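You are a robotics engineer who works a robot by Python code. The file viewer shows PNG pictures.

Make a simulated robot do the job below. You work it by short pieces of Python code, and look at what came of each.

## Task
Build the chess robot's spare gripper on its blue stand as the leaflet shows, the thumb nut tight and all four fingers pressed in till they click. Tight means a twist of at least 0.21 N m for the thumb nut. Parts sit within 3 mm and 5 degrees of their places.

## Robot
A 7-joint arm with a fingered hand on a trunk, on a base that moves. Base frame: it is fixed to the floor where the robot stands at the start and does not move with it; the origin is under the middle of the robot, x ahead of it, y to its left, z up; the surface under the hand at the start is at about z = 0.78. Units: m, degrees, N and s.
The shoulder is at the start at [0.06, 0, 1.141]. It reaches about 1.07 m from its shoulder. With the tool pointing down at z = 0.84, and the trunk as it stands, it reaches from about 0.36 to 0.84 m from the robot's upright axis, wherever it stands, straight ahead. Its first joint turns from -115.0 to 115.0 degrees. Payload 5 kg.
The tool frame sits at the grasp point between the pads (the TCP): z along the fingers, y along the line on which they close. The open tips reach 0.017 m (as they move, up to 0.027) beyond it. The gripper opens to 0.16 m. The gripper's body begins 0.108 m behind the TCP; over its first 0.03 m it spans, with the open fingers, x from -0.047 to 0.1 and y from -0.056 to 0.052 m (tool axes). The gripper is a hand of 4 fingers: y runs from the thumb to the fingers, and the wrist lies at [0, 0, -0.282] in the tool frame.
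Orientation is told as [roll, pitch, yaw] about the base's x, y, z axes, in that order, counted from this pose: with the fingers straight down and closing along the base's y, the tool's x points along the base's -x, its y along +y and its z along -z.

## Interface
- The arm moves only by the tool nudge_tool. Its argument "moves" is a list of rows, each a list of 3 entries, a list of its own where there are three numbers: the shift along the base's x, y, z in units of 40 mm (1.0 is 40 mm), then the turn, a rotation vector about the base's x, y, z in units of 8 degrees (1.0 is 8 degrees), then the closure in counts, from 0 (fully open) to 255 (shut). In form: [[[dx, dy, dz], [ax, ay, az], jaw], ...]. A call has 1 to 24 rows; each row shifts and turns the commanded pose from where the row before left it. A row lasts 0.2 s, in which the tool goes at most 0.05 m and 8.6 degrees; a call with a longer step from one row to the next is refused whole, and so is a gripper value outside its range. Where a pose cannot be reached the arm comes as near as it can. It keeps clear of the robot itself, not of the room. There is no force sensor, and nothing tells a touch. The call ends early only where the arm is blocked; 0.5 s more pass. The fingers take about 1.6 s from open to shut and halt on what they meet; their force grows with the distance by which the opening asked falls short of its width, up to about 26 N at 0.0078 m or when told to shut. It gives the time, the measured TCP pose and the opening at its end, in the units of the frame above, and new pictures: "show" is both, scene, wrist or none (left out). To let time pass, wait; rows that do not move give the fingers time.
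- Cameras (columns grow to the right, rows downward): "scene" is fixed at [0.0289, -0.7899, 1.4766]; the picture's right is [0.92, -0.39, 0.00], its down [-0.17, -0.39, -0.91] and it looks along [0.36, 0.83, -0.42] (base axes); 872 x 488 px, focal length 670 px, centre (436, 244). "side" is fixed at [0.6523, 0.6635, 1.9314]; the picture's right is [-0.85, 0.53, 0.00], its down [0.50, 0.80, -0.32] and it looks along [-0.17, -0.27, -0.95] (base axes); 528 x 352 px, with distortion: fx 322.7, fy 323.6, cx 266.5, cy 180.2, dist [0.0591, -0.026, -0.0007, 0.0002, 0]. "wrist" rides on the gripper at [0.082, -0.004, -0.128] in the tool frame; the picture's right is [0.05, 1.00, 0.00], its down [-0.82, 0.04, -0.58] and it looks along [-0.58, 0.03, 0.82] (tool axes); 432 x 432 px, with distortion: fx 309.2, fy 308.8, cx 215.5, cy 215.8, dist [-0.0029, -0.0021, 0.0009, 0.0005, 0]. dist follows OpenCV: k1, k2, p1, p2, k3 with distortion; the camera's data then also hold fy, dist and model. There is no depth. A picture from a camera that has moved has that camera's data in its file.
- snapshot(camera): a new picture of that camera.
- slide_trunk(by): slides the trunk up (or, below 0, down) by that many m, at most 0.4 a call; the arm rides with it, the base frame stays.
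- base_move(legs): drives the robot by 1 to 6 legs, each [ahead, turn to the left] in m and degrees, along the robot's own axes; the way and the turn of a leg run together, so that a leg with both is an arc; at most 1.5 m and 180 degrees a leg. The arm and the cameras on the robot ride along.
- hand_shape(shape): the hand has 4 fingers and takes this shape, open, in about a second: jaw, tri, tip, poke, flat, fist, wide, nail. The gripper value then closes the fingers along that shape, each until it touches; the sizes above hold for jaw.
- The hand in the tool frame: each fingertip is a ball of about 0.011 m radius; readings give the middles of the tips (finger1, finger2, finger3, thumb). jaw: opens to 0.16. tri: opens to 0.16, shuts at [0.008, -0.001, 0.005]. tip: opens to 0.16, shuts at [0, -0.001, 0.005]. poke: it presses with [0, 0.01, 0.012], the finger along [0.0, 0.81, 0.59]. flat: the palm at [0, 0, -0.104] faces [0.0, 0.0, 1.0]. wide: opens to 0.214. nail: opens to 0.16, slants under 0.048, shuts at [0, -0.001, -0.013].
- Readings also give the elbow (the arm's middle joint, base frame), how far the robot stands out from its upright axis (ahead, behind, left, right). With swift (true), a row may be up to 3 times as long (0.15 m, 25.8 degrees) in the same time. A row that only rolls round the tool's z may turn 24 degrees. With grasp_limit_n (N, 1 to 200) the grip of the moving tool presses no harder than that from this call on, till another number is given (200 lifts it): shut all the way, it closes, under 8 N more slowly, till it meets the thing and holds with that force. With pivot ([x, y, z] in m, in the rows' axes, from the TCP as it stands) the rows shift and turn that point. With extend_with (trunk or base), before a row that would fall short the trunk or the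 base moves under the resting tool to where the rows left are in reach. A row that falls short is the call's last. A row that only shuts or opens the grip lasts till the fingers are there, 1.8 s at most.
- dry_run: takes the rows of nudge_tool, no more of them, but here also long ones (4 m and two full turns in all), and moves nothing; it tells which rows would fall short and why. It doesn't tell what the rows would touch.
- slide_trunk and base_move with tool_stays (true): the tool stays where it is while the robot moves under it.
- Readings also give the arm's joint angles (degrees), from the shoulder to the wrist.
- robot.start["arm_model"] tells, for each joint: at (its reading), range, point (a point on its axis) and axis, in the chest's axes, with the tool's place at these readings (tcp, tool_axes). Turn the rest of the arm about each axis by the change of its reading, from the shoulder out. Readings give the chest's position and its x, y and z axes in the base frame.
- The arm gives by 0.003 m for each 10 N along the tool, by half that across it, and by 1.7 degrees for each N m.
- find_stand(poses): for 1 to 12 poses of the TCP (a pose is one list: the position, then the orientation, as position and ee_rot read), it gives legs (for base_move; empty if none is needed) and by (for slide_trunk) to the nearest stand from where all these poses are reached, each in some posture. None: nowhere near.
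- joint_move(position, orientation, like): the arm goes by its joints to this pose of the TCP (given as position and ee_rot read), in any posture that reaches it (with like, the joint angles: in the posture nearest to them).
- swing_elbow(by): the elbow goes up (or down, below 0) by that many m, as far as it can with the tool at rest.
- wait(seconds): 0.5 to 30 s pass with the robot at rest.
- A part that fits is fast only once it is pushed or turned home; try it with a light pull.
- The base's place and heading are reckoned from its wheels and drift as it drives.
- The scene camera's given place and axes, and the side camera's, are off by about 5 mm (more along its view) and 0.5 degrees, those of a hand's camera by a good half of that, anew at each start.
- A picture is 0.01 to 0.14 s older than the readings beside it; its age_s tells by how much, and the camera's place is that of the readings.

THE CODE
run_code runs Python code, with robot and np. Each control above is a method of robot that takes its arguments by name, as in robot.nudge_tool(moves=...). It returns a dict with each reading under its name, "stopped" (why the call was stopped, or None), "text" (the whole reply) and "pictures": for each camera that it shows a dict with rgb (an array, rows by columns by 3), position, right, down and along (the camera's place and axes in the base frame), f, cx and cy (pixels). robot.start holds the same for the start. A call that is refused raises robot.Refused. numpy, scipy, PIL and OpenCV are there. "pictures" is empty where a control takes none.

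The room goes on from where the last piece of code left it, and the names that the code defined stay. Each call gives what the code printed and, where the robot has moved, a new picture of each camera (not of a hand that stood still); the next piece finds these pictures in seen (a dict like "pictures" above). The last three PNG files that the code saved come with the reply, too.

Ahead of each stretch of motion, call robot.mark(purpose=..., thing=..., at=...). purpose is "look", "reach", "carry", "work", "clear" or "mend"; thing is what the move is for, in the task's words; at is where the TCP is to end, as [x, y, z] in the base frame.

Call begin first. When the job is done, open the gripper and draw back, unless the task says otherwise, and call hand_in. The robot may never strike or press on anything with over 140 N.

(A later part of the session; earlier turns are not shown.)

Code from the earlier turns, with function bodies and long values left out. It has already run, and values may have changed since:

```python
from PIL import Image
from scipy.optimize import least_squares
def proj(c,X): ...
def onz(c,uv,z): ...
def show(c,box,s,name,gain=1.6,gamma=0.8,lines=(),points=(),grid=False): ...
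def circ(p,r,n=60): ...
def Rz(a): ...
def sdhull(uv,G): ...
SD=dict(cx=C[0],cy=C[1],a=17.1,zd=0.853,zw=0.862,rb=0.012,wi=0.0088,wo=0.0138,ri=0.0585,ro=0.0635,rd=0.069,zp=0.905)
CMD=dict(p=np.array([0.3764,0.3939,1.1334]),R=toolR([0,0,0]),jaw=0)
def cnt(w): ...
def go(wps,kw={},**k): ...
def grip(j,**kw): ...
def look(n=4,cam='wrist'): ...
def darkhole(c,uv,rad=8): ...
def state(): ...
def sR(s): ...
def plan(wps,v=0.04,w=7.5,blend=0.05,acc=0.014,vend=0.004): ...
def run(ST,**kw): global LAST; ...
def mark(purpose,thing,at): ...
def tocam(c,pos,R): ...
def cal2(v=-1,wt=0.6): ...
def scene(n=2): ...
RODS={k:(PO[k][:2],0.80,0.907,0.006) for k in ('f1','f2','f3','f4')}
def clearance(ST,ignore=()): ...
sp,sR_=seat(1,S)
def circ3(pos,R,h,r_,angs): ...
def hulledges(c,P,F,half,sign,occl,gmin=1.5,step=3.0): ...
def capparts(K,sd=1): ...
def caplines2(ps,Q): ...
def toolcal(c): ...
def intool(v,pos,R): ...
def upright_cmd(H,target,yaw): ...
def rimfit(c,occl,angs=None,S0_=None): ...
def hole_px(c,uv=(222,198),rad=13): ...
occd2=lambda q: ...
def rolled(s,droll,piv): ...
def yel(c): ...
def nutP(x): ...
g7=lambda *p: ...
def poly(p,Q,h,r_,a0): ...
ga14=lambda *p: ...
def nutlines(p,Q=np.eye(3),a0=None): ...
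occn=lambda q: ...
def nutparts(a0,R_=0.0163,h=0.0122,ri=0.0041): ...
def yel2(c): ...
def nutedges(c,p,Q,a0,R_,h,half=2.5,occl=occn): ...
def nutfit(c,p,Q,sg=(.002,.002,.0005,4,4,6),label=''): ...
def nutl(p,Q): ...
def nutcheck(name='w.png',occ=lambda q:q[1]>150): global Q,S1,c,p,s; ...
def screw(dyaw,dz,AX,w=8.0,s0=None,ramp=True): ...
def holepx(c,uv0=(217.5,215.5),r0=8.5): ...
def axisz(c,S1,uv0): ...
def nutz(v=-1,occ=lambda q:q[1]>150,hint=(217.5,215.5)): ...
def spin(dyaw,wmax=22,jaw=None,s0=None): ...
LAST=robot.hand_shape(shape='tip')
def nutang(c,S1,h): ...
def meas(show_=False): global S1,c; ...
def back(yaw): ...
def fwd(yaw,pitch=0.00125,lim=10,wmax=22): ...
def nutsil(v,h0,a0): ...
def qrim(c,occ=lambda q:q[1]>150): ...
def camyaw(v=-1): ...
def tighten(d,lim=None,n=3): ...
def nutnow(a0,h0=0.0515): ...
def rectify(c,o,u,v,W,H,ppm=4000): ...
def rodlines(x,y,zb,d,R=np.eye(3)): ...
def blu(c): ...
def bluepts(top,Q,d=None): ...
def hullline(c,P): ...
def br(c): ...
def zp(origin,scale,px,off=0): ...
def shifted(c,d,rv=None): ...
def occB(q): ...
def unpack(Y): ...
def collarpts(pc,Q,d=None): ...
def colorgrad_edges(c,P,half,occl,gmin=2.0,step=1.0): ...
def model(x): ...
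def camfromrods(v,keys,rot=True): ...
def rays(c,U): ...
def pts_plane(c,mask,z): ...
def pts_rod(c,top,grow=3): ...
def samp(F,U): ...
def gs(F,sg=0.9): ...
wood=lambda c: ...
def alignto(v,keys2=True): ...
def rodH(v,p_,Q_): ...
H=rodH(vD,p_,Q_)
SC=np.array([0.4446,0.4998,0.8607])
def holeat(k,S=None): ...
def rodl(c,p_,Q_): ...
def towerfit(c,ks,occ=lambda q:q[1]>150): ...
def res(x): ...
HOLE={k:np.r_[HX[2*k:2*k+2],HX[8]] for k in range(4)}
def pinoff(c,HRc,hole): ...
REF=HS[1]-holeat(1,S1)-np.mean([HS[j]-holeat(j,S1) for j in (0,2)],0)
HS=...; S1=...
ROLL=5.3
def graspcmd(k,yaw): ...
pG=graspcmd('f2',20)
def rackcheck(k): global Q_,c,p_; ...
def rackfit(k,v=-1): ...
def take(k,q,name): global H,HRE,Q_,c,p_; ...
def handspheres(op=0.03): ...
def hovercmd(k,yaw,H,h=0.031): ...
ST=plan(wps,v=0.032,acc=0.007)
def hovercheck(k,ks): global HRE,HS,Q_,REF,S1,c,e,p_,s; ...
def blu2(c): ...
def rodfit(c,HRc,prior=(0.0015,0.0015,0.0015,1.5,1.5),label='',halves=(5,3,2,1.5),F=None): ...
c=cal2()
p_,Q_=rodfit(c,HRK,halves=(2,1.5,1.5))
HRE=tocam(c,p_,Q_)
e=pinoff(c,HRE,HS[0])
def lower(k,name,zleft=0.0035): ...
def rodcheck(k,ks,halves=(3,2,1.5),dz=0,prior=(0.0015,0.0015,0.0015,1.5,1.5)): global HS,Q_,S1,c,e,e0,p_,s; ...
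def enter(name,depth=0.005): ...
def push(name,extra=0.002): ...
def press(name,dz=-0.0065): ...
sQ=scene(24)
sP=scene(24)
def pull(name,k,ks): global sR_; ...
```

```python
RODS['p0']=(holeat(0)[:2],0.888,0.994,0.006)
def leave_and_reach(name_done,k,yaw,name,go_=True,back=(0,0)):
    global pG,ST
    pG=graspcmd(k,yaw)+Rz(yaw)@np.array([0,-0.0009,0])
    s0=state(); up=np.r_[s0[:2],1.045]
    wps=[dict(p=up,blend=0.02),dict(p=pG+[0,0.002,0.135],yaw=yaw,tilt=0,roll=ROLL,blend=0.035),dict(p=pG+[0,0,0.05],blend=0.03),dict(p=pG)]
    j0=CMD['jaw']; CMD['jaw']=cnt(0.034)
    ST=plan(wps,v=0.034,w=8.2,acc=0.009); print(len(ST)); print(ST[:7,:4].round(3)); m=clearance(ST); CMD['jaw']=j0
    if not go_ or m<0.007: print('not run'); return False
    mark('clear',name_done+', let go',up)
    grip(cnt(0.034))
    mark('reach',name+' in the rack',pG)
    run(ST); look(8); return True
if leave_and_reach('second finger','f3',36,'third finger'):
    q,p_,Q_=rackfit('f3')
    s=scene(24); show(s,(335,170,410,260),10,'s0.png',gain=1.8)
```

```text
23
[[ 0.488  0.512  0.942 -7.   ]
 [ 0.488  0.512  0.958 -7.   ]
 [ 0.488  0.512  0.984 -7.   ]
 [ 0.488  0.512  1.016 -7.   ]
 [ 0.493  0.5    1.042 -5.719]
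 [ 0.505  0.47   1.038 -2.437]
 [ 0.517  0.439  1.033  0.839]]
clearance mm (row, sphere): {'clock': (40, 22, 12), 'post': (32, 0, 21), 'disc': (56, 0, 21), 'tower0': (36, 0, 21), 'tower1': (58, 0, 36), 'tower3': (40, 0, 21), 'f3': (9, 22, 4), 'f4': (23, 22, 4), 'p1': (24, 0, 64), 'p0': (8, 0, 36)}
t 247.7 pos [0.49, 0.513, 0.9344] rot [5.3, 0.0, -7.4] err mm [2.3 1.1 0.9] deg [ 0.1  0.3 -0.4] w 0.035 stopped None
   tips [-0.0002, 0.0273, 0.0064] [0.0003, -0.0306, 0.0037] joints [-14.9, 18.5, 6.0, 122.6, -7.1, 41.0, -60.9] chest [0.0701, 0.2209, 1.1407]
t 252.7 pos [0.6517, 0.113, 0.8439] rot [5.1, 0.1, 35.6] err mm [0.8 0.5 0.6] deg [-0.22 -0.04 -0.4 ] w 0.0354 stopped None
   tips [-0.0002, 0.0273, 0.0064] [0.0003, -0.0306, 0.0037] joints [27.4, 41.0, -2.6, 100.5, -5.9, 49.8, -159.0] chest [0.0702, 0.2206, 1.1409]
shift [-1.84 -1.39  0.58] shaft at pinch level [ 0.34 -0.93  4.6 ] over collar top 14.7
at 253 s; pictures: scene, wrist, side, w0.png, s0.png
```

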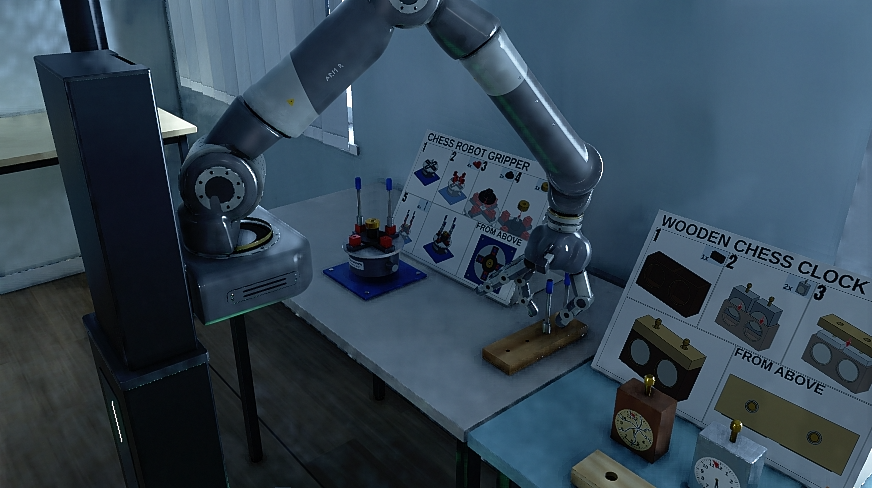

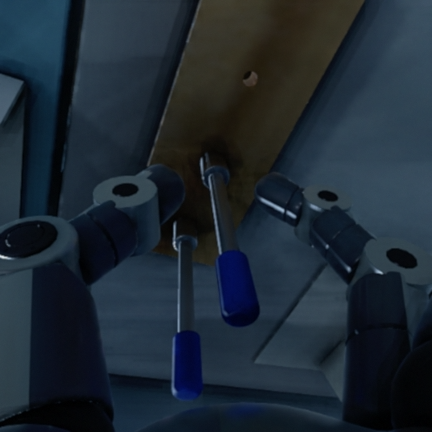

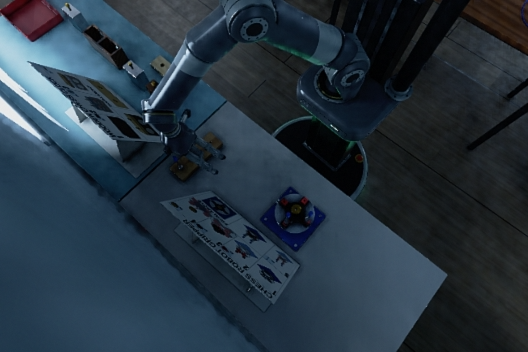

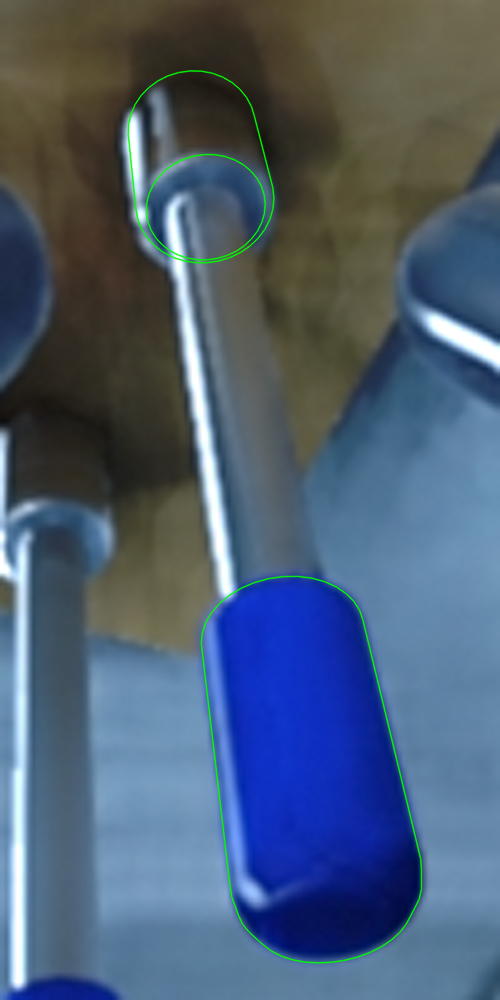

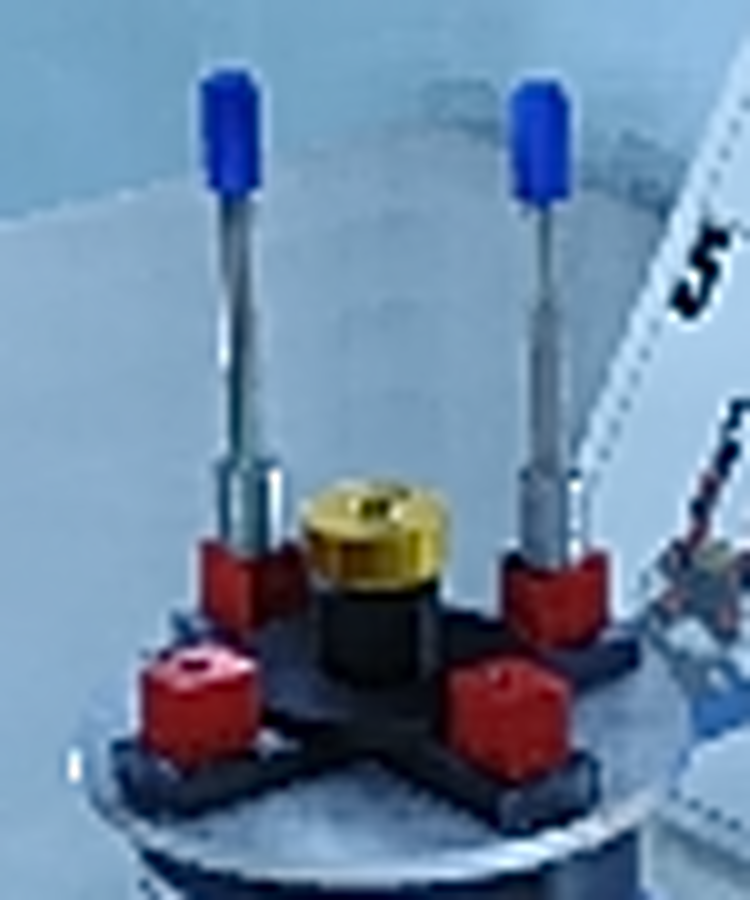

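```python
def tipheights(s,ks):
    for k in ks:
        top=holeat(k)+[0,0,0.1106]; x=np.zeros(2); r_=np.r_[np.array(s['right'])[:2],0]
        for half in (3,2,1.5):
            U=hulledges(s,bluepts(top+x[0]*r_+[0,0,x[1]],np.eye(3)),blu(s),half,-1,None,gmin=2,step=0.5)
            x=least_squares(lambda x:sdhull(proj(s,bluepts(top+x[0]*r_+[0,0,x[1]],np.eye(3))),U),x,x_scale=0.001,loss='soft_l1',f_scale=0.4).x
        print('finger at tower',k,'right, up mm',(x*1000).round(2))
tipheights(s,(1,0))
take('f3',q,'third finger')
for yw in (25,36,45):
    g_=hovercmd(2,yw,H); s_=np.r_[g_['p'],yw,g_['tilt'],255,g_['roll']]
    old=dict(CMD); CMD.update(p=g_['p'].copy(),yaw=yw,tilt=g_['tilt'],roll=g_['roll'])
    s2=s_.copy(); s2[2]-=0.036; print(yw,end=' '); clearance(np.array([s2]),ignore=('tower2',)); CMD.update(old)
```

```text
finger at tower 1 right, up mm [ 0.13 -0.03]
finger at tower 0 right, up mm [-1.3  -0.39]
t 255.2 pos [0.6522, 0.1125, 0.8439] rot [5.0, 0.0, 35.6] err mm [0.8 0.8 0.6] deg [-0.24 -0.18 -0.4 ] w 0.0065 stopped None
   tips [-0.0001, 0.0096, 0.0053] [0.0004, -0.0153, 0.0034] joints [27.5, 41.0, -2.5, 100.4, -5.9, 49.7, -159.0] chest [0.0702, 0.2207, 1.1409]
6 rows
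t 256.7 pos [0.6539, 0.1129, 0.8806] rot [5.0, 0.0, 35.6] err mm [2.5 1.2 2.3] deg [-0.24 -0.18 -0.4 ] w 0.0064 stopped None
   tips [-0.0001, 0.0096, 0.0053] [0.0004, -0.0153, 0.0034] joints [27.5, 37.4, -2.6, 100.4, -7.7, 54.1, -159.6] chest [0.0701, 0.2207, 1.1409]
 rod shift mm [ 0.36 -2.15  0.11] turn [ 2.03 -0.39] axis [-0.17 -1.27] 201 52
 rod shift mm [-0. -0.  0.] turn [ 0. -0.] axis [-0.17 -1.27] 201 52
collar bottom in tool [-0.12 -4.63 38.34] [ 0.002   0.0638 -0.998 ]
25 clearance mm (row, sphere): {'post': (35, 0, 21), 'disc': (44, 0, 21), 'tower1': (48, 0, 36), 'tower3': (45, 0, 21), 'p1': (9, 0, 75), 'p0': (55, 0, 4)}
36 clearance mm (row, sphere): {'post': (32, 0, 21), 'disc': (44, 0, 21), 'tower1': (51, 0, 36), 'tower3': (43, 0, 21), 'p1': (20, 0, 75), 'p0': (54, 0, 4)}
45 clearance mm (row, sphere): {'post': (29, 0, 21), 'disc': (44, 0, 21), 'tower1': (54, 0, 36), 'tower3': (42, 0, 21), 'p1': (28, 0, 74), 'p0': (53, 0, 4)}
at 257 s; pictures: scene, wrist, side, w0.png
```

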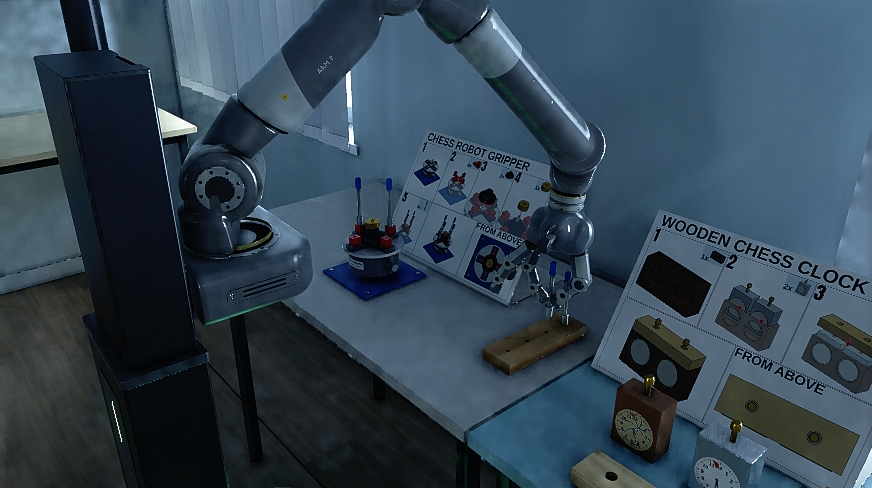

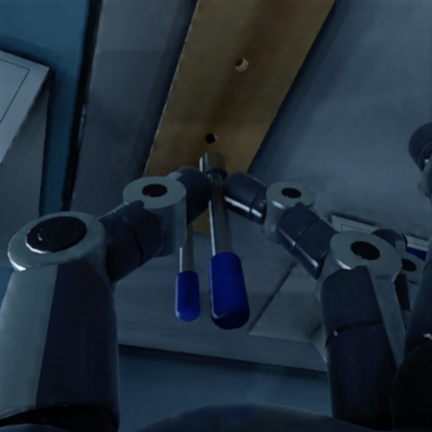

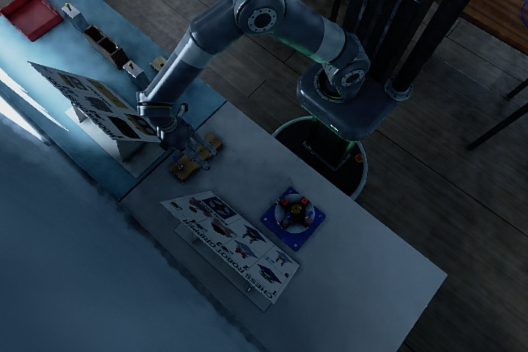

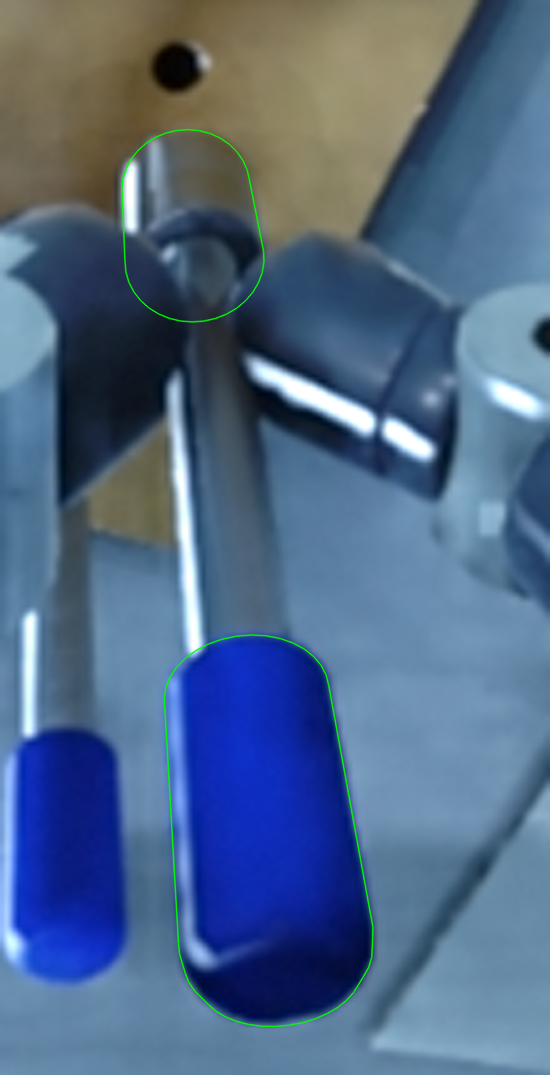

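```python
HRK=HRE
yw=41; g_=hovercmd(2,yw,H); g_['p']=g_['p']-[0.0006,0.0004,0.0008]; print(g_)
s0=state(); ey=Rz(yw)[:,1]; ex=Rz(yw)[:,0]
wps=[dict(p=s0[:3]+[-0.035,0.025,0.06],blend=0.06),dict(p=g_['p']-ey*0.15-ex*0.02+[0,0,0.015],yaw=yw,tilt=g_['tilt'],roll=g_['roll'],blend=0.08),dict(p=g_['p']+[0,0,0.012],blend=0.012),dict(p=g_['p'])]
ST=plan(wps,v=0.032,acc=0.007); print(len(ST)); assert clearance(ST)>0.014
mark('carry','third finger to the near jaw',g_['p'])
run(ST)
def hovercheck(k,ks,occ):
    global c,p_,Q_,S1,HS,HRE,REF,e,s
    look(8); c=cal2(); p_,Q_=rodfit(c,HRK,halves=(3,2,1.5)); HRE=tocam(c,p_,Q_)
    S1,HS=towerfit(c,(k,)+tuple(ks),occ); pinoff(c,HRK,HS[k]); e=pinoff(c,HRE,HS[k])
    REF=HS[k]-holeat(k,S1)-(np.mean([HS[j]-holeat(j,S1) for j in ks],0) if len(ks) else 0); print('ref',(REF*1000).round(2),'stand',np.round([S1['cx'],S1['cy'],S1['zd']],4))
    show(c,(90,60,350,350),3.6,'w.png',gain=2.0,lines=rodl(c,p_,Q_)+[circ([S1['cx'],S1['cy'],S1['zd']],0.068)]+[(circ(HS[j],0.003),(255,255,0)) for j in HS])
    show(c,(170,115,270,215),9,'w0.png',gain=2.2,lines=rodl(c,p_,Q_))
    s=scene(24); uv=proj(s,HS[k])[0]; show(s,(uv[0]-22,uv[1]-35,uv[0]+22,uv[1]+18),16,'s0.png',gain=1.8,lines=[circ(HS[k],0.003),circ3(p_,Q_,-0.0322,0.003,np.arange(0,361,10))])
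hovercheck(2,(),lambda q:q[1]>168)
```

```text
{'p': array([0.3953, 0.486 , 0.9569]), 'yaw': 41, 'tilt': np.float64(0.11431925100979856), 'roll': np.float64(3.659131384341178)}
19
clearance mm (row, sphere): {'clock': (57, 0, 12), 'post': (48, 18, 21), 'tower2': (52, 18, 21), 'f4': (31, 0, 21), 'p1': (25, 15, 81), 'p0': (59, 13, 81)}
t 261.0 pos [0.3964, 0.4863, 0.9578] rot [3.8, 0.0, 40.7] err mm [1.1 0.3 0.9] deg [ 0.18  0.01 -0.3 ] w 0.0067 stopped None
   tips [-0.0001, 0.0096, 0.0053] [-0.001, -0.0149, 0.0041] joints [-8.5, 7.8, 17.7, 133.4, -9.5, 45.5, -103.9] chest [0.07, 0.2209, 1.1409]
 rod shift mm [ 0.53  0.49 -0.38] turn [-2.14  0.57] axis [0.42 1.95] 149 48
  hole 2 px [208.38 144.16] r mm 3.22 minus model [1.31 1.21 0.  ]
pin tip - hole (yaw frame) [-3.25  0.24 22.12] axis [-0.15 -0.2 ]
pin tip - hole (yaw frame) [-3.2  -1.07 21.77] axis [0.42 1.95]
ref [1.31 1.21 0.  ] stand [0.4447 0.4996 0.8574]
at 261 s; pictures: scene, wrist, side, w.png, w0.png, s0.png
```

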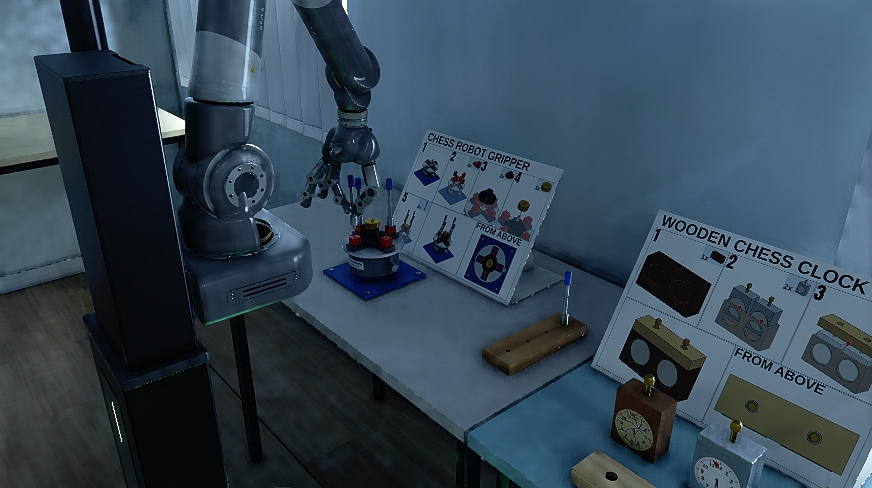

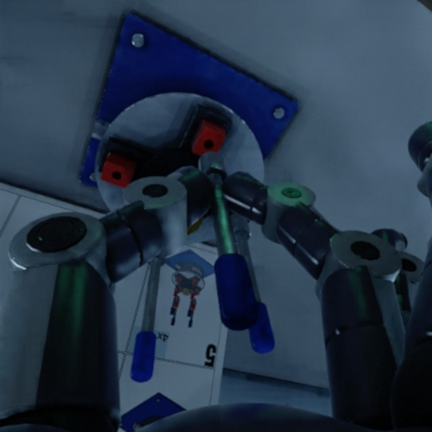

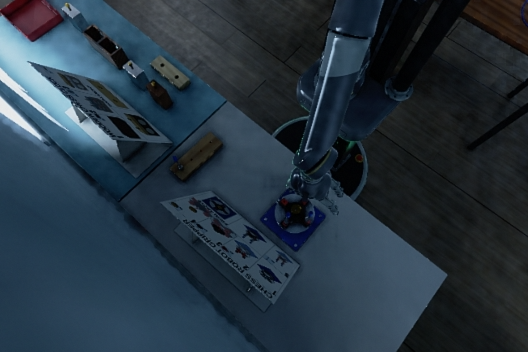

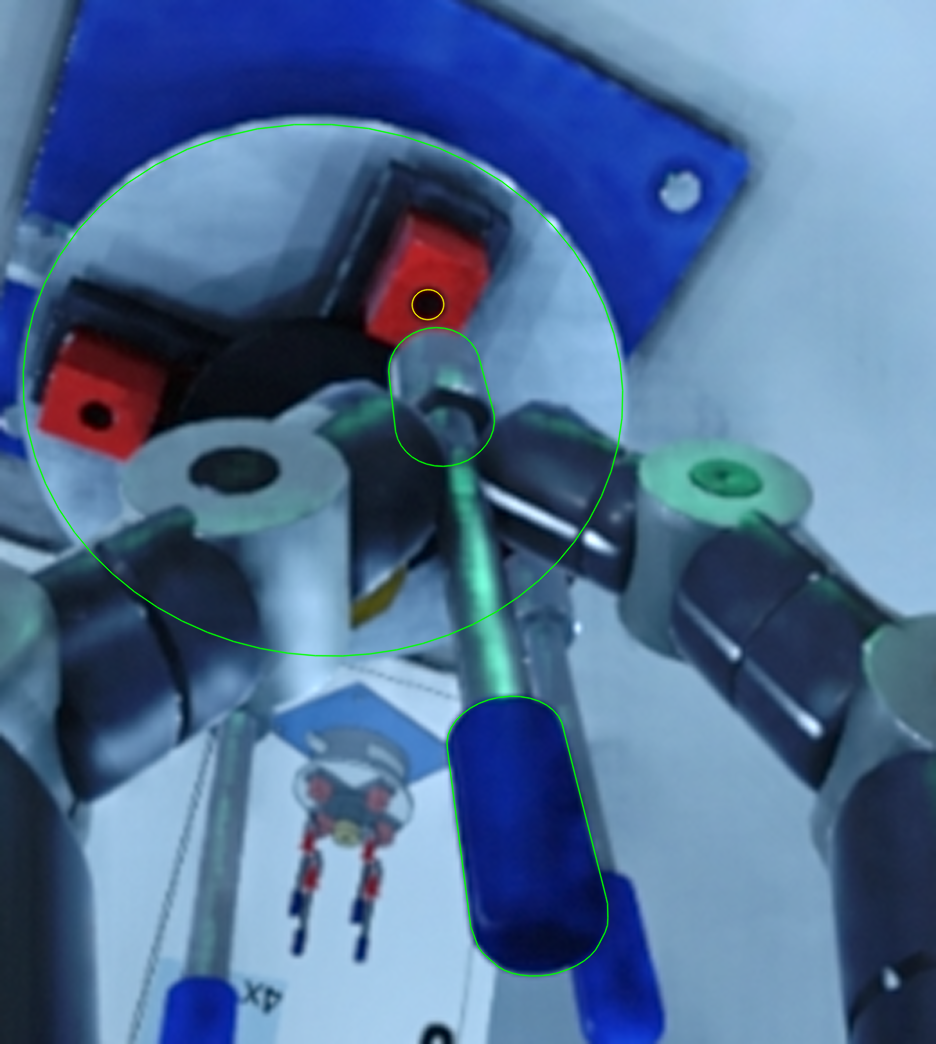

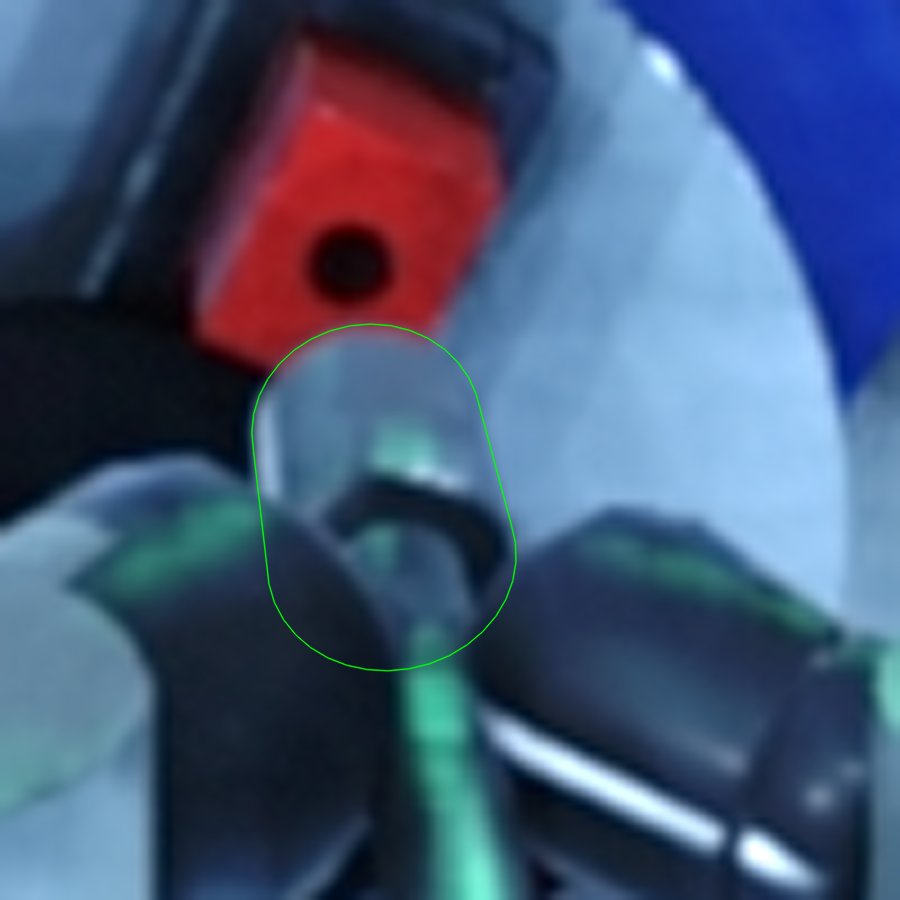

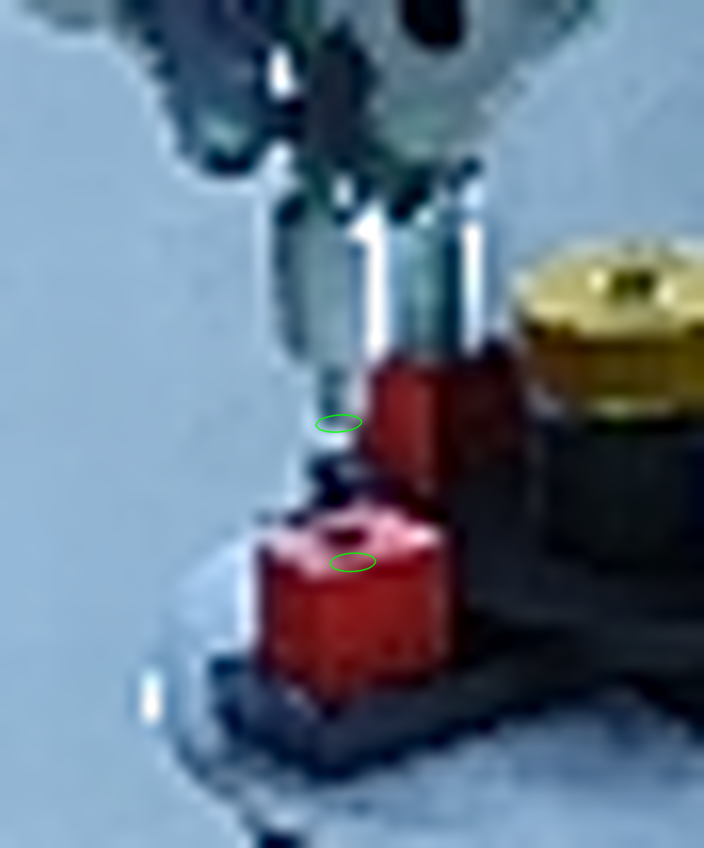

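```python
def towerfit(c,ks,occ=None,zsig=0.0006):
    U={}; x=np.r_[SC[:2],0.8604]
    for it in range(2):
        for k in ks:
            P=x+HOLE[k]; uv=proj(c,P)[0]; dist=np.linalg.norm(P-c['position'])
            U[k]=darkhole(c,U.get(k,uv),int(round(0.0058*309/dist)))[0]
        sol=least_squares(lambda x:np.r_[np.concatenate([(proj(c,x+HOLE[k])[0]-U[k])/0.3 for k in ks]),(x[2]-0.8604)/zsig],x,x_scale=0.001); x=sol.x
    S_=dict(SD,cx=x[0],cy=x[1],zd=x[2]); out={k:np.reshape(onz(c,U[k][None],x[2]+HOLE[k][2]),-1) for k in ks}
    print('  stand',x.round(4),{k:(U[k].round(1).tolist(),((out[k]-holeat(k,S_))*1000).round(2).tolist()) for k in ks})
    return S_,out
towerfit(c,(2,3),zsig=0.01)
S1,HS=towerfit(c,(2,3)); e=pinoff(c,HRE,HS[2]); REF=HS[2]-holeat(2,S1)-(HS[3]-holeat(3,S1))
look(8); c2=cal2(); rodfit(c2,HRE,halves=(3,2,1.5))
uv=proj(s,HS[2])[0]; show(s,(uv[0]-22,uv[1]-35,uv[0]+22,uv[1]+18),16,'s0.png',gain=1.8,lines=[circ(HS[2],0.003),circ3(p_,Q_,-0.0322,0.003,np.arange(0,361,10))]+rodl(s,p_,Q_)[1:])
```

```text
stand [0.4454 0.5001 0.8595] {2: ([208.4, 144.2], [0.02, 0.04, 0.0]), 3: ([116.4, 175.0], [-0.04, -0.04, 0.0])}
  stand [0.4452 0.4999 0.8601] {2: ([208.4, 144.2], [0.1, -0.01, 0.0]), 3: ([116.4, 175.0], [-0.14, 0.0, 0.0])}
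pin tip - hole (yaw frame) [-2.09 -0.91 19.06] axis [0.42 1.95]
 rod shift mm [ 0.04  0.   -0.05] turn [-0.01  0.03] axis [0.44 1.95] 147 48
at 261 s; pictures: s0.png
```

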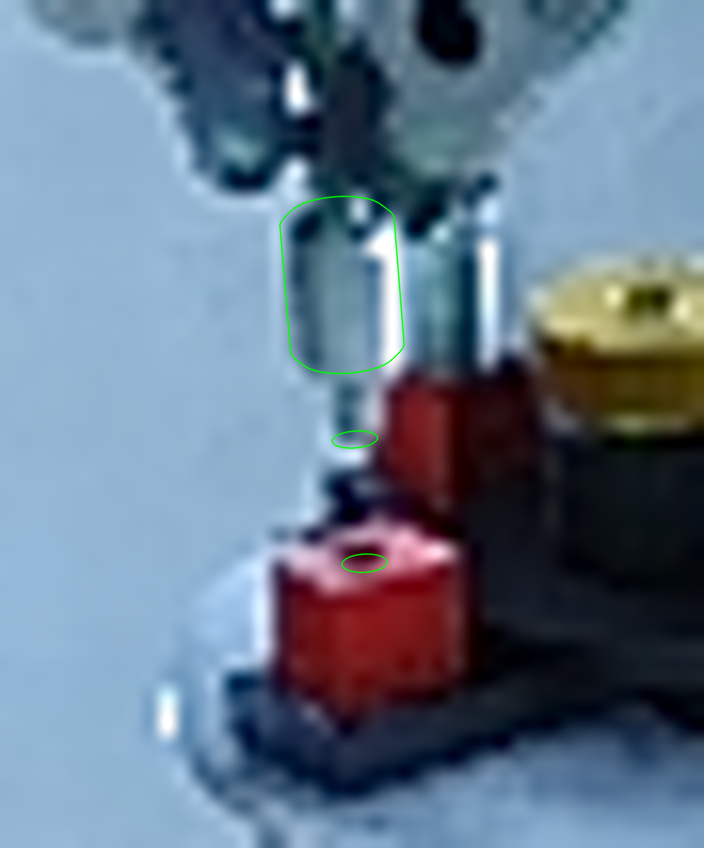

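```python
BIAS=np.array([-0.00125,-0.0003,0])
def lower(k,name,zleft=0.0035):
    ax=Rz(CMD['yaw']); d_=(-e+ax@BIAS)*[1,1,0]; dz=-(e[2]-zleft)
    s0=state(); a=np.degrees(ax.T@Q_[:,2])[:2]; Ht=rodH(-1,p_,Q_); tipT=Ht[0]-Ht[1][:,2]*0.012
    s1=s0.copy()
    if abs(a[1])>0.5: s1[6]+=a[1]
    if abs(a[0]-0.3)>0.7: s1[4]-=a[0]-0.3
    s1[:3]=s0[:3]+sR(s0)@tipT-sR(s1)@tipT+d_
    mark('carry',name,s1[:3]+[0,0,dz])
    go([dict(p=s1[:3]+[0,0,dz*0.5],tilt=s1[4],roll=s1[6],blend=0.004),dict(dp=[0,0,dz*0.5])],v=0.006,acc=0.003,vend=0.002)
lower(2,'third finger into the near jaw'); rodcheck(2,(3,))
```

```text
4 rows
t 262.0 pos [0.3988, 0.4862, 0.9442] rot [5.3, 0.2, 40.9] err mm [2.2 0.5 2.8] deg [-0.29 -0.14 -0.1 ] w 0.0067 stopped None
   tips [-0.0001, 0.0096, 0.0053] [-0.001, -0.0149, 0.0041] joints [-7.4, 10.2, 17.5, 133.7, -7.4, 42.9, -105.6] chest [0.0701, 0.2209, 1.1409]
 rod shift mm [ 0.05 -0.01  0.03] turn [-0.14 -0.05] axis [0.48 0.76] 119 49
  stand [0.4447 0.4996 0.8604] {3: ([112.0, 185.7], [-0.0, 0.0, 0.0])}
pin tip - hole (yaw frame) [-0.68 -1.58  3.23] axis [0.53 0.62]
pin tip - hole (yaw frame) [-0.59 -1.71  3.26] axis [0.48 0.76]
at 262 s; pictures: scene, wrist, side, w0.png, s0.png
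```

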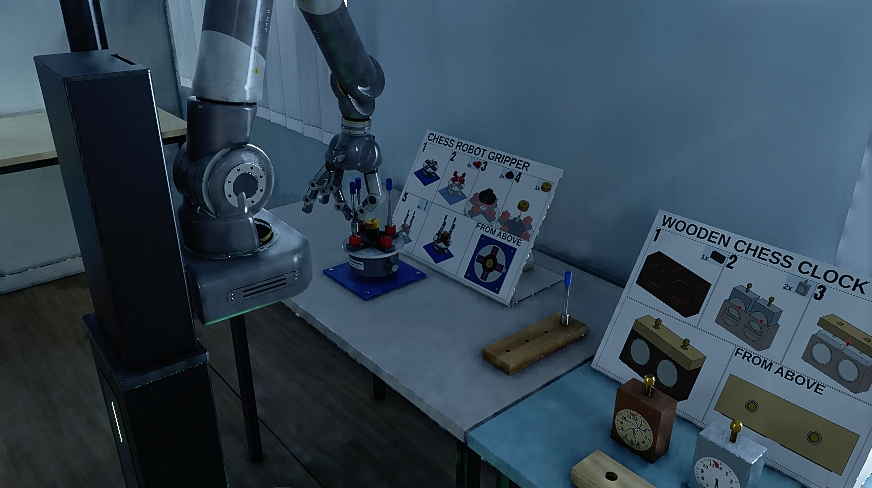

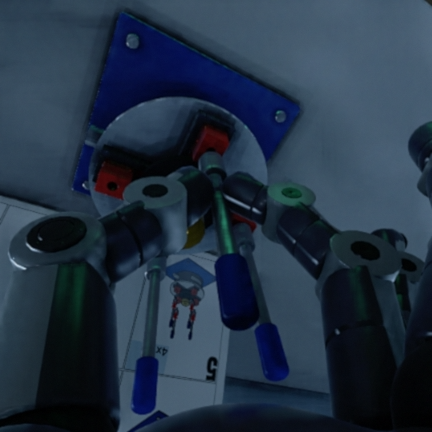

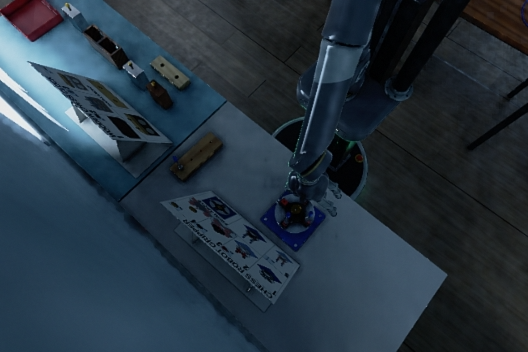

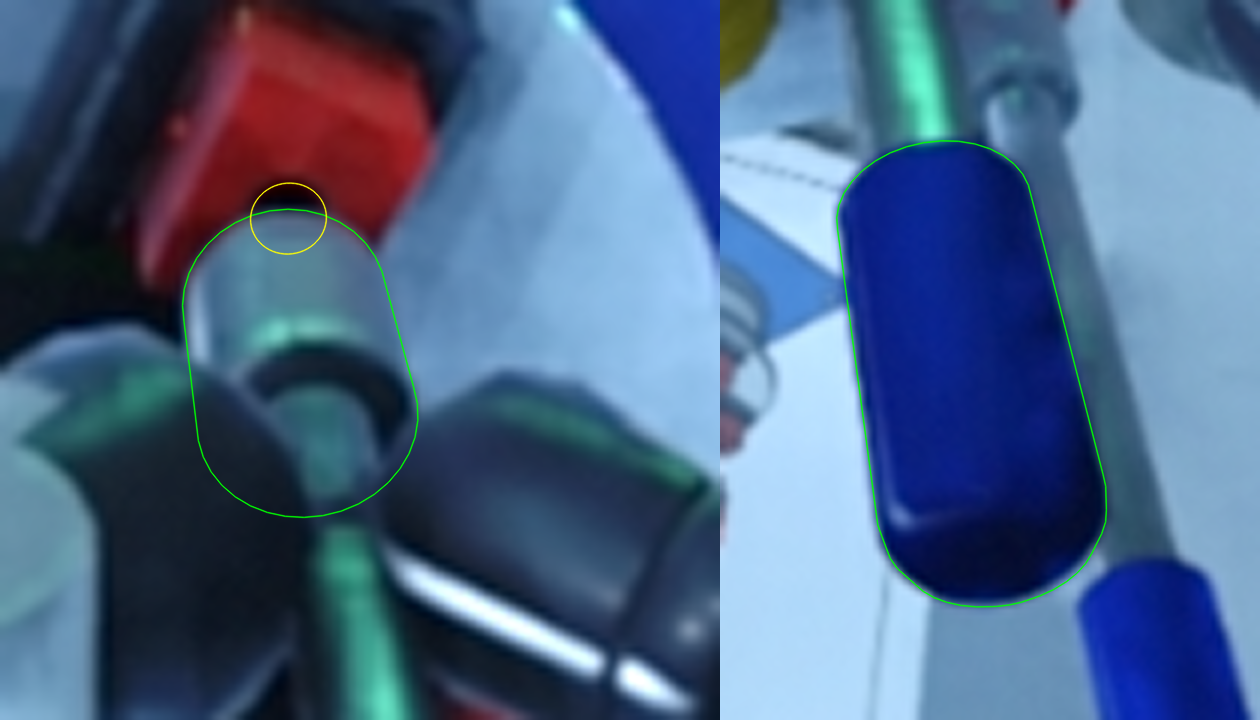

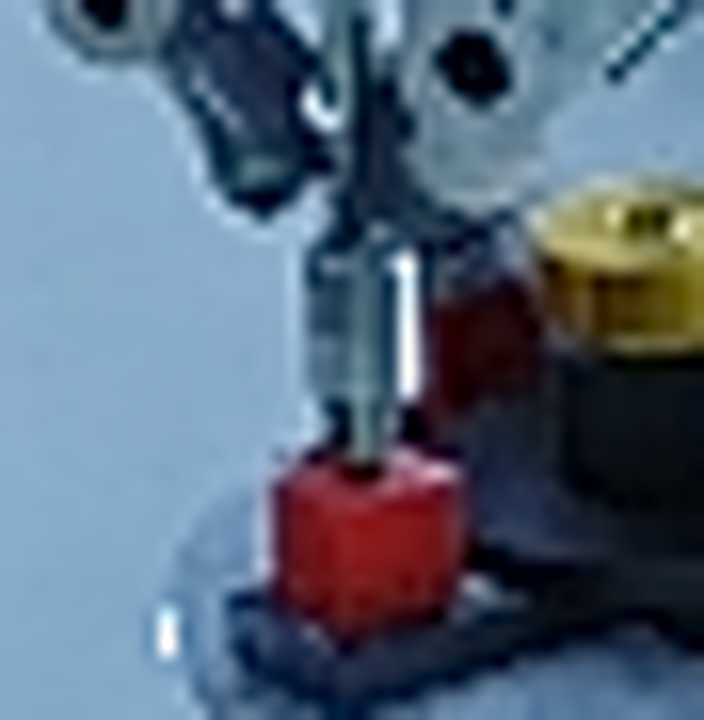

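```python
enter('third finger into the near jaw'); rodcheck(2,(3,))
```

```text
correction [-0.61  1.35  0.  ]
t 263.7 pos [0.3978, 0.4861, 0.9342] rot [5.3, 0.1, 40.9] err mm [ 2.5 -0.3  1. ] deg [-0.22 -0.21 -0.1 ] w 0.0067 stopped None
   tips [-0.0001, 0.0096, 0.0053] [-0.001, -0.0149, 0.0041] joints [-7.7, 11.3, 17.5, 134.1, -7.3, 41.1, -104.7] chest [0.0701, 0.2208, 1.1409]
 rod shift mm [ 0.06  0.05 -0.  ] turn [-0.24  0.45] axis [1.01 0.8 ] 132 47
  stand [0.444  0.4997 0.8604] {3: ([108.0, 193.2], [0.0, 0.0, 0.0])}
pin tip - hole (yaw frame) [-1.17 -0.79 -5.78] axis [0.55 0.56]
pin tip - hole (yaw frame) [-1.48 -0.94 -5.77] axis [1.01 0.8 ]
at 264 s; pictures: scene, wrist, side, w0.png, s0.png
```

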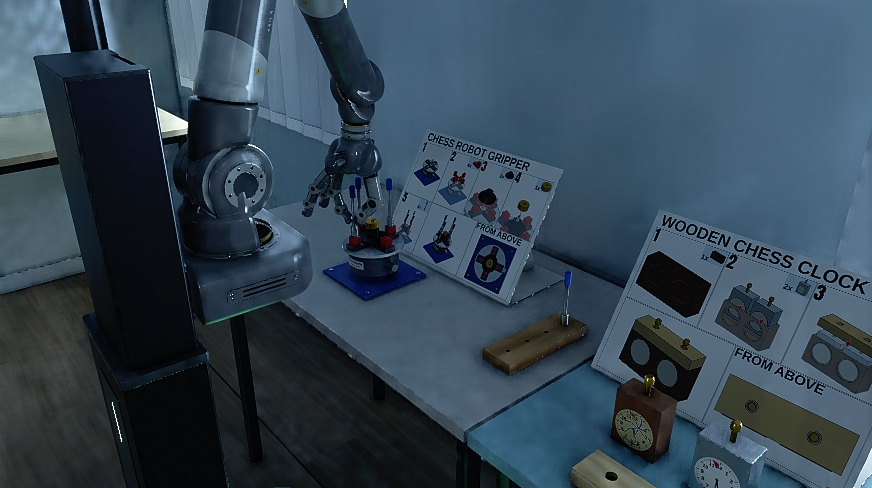

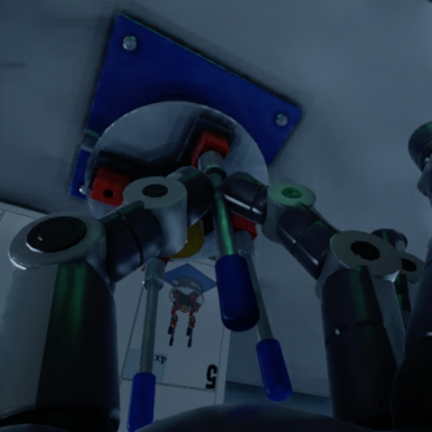

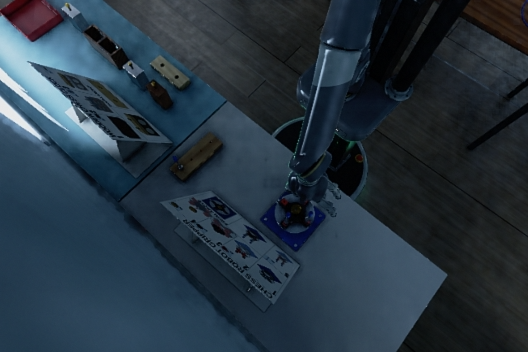

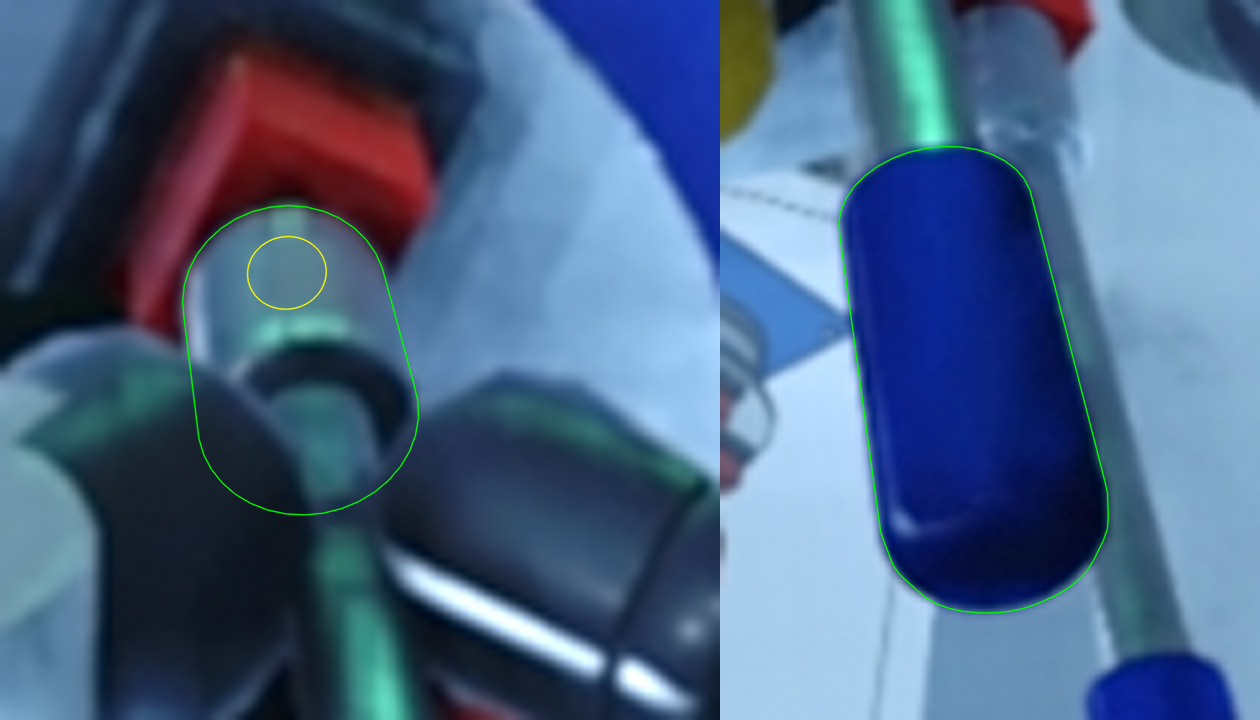

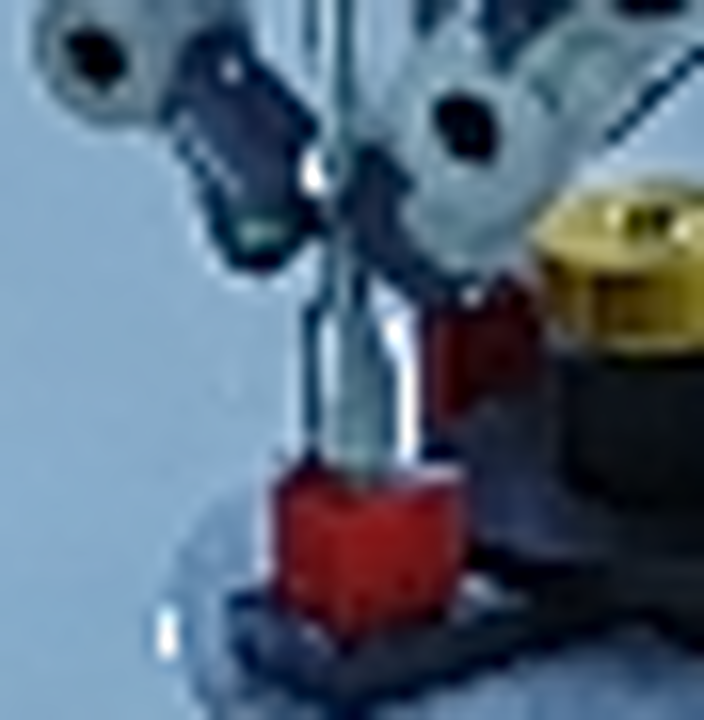

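```python
push('third finger'); rodcheck(2,(3,),halves=(5,3,2,1.5)); sQ=scene(24)
```

```text
shift [-0.56 -0.63  0.  ] dz -6.6
t 264.7 pos [0.3971, 0.4857, 0.9292] rot [5.3, 0.1, 40.8] err mm [1.8 0.2 2.6] deg [-0.22 -0.21 -0.2 ] w 0.0061 stopped None
   tips [0.0004, 0.0092, 0.0044] [0.0002, -0.0146, 0.0016] joints [-7.8, 11.9, 17.4, 134.4, -7.3, 40.1, -104.2] chest [0.07, 0.2207, 1.141]
 rod shift mm [0.54 0.54 0.68] turn [-0.41 -0.15] axis [0.34 0.94] 148 43
  stand [0.4445 0.5001 0.8604] {3: ([106.4, 198.7], [0.0, -0.0, 0.0])}
pin tip - hole (yaw frame) [ -1.7   -0.75 -11.28] axis [0.49 0.53]
pin tip - hole (yaw frame) [ -1.03  -0.56 -10.6 ] axis [0.34 0.94]
at 265 s; pictures: scene, wrist, side, w0.png, s0.png
```

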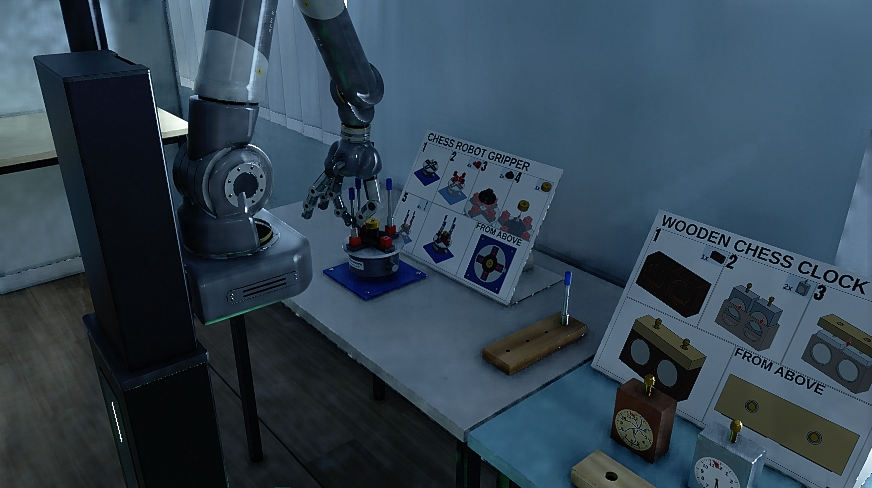

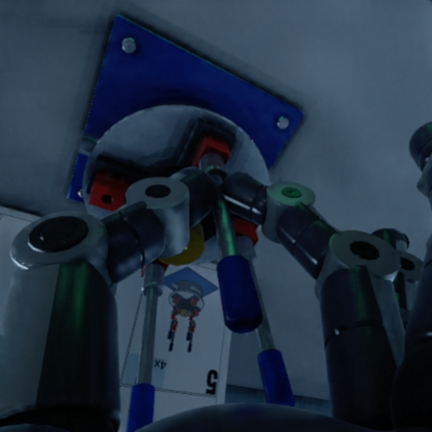

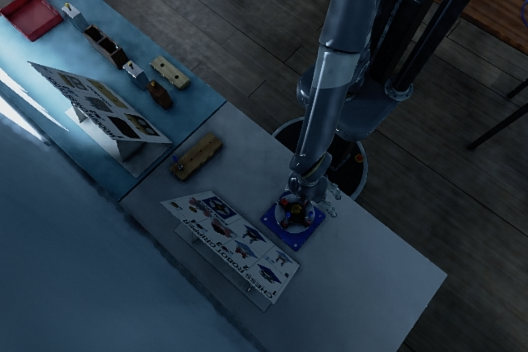

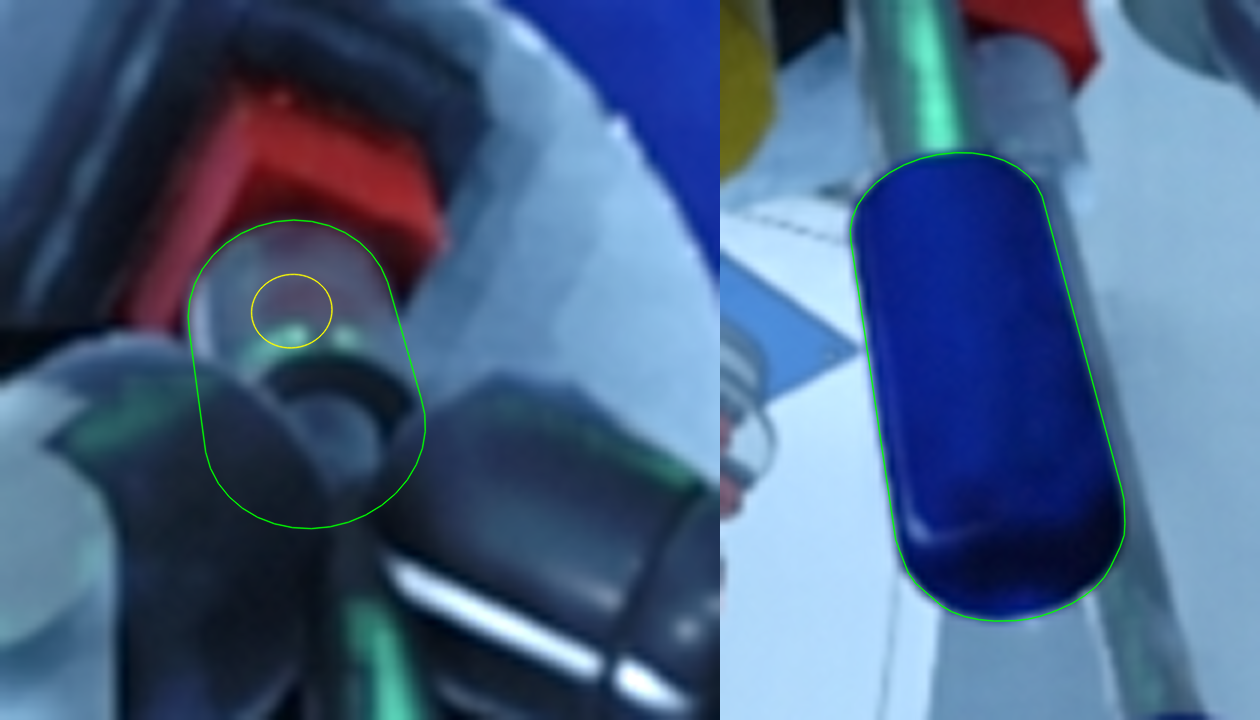

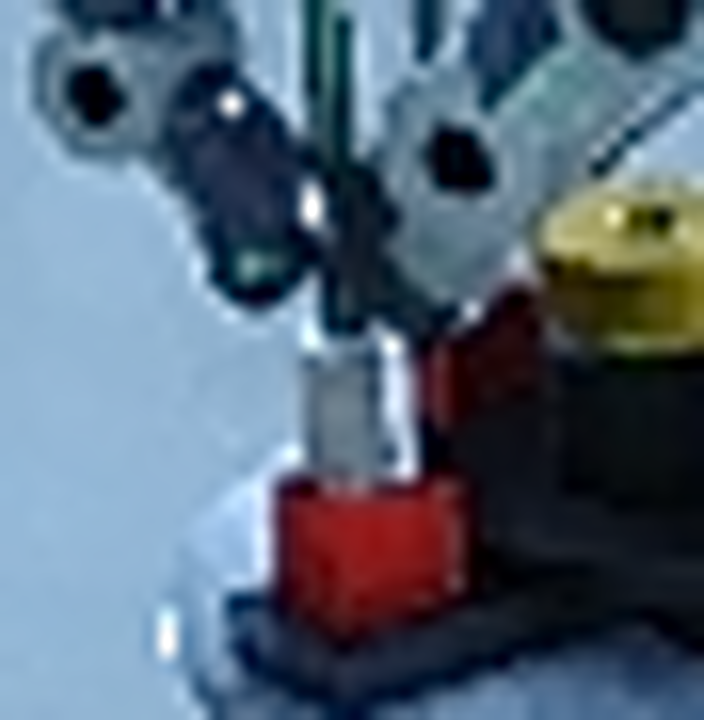

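```python
press('third finger',-0.007); rodcheck(2,(3,),dz=0.001); sP=scene(24)
Image.fromarray(np.hstack([show(x_,(338,178,372,255),13,None,gain=1.8) for x_ in (sQ,sP)])).save('s0.png')
tipheights(sQ,(2,)); tipheights(sP,(2,))
```

```text
4 rows
t 265.8 pos [0.398, 0.4855, 0.9272] rot [5.7, -0.2, 40.7] err mm [2.3 0.4 7.6] deg [ 0.28 -0.18 -0.3 ] w 0.0074 stopped None
   tips [0.0, 0.0115, 0.005] [-0.0003, -0.0126, 0.0016] joints [-7.3, 12.3, 17.5, 134.5, -6.6, 39.3, -104.8] chest [0.0684, 0.2201, 1.1426]
 rod shift mm [ 0.99  0.58 -1.  ] turn [ 0.86 -1.14] axis [-0.82 -0.64] 11 42
  stand [0.4421 0.4992 0.8604] {3: ([106.2, 200.8], [-0.0, -0.0, 0.0])}
pin tip - hole (yaw frame) [  0.59  -1.89 -16.72] axis [0.33 0.22]
pin tip - hole (yaw frame) [  2.54  -0.59 -16.71] axis [-0.82 -0.64]
finger at tower 2 right, up mm [-0.26  1.3 ]
finger at tower 2 right, up mm [-0.23 -0.15]
at 266 s; pictures: scene, wrist, side, w0.png, s0.png
```

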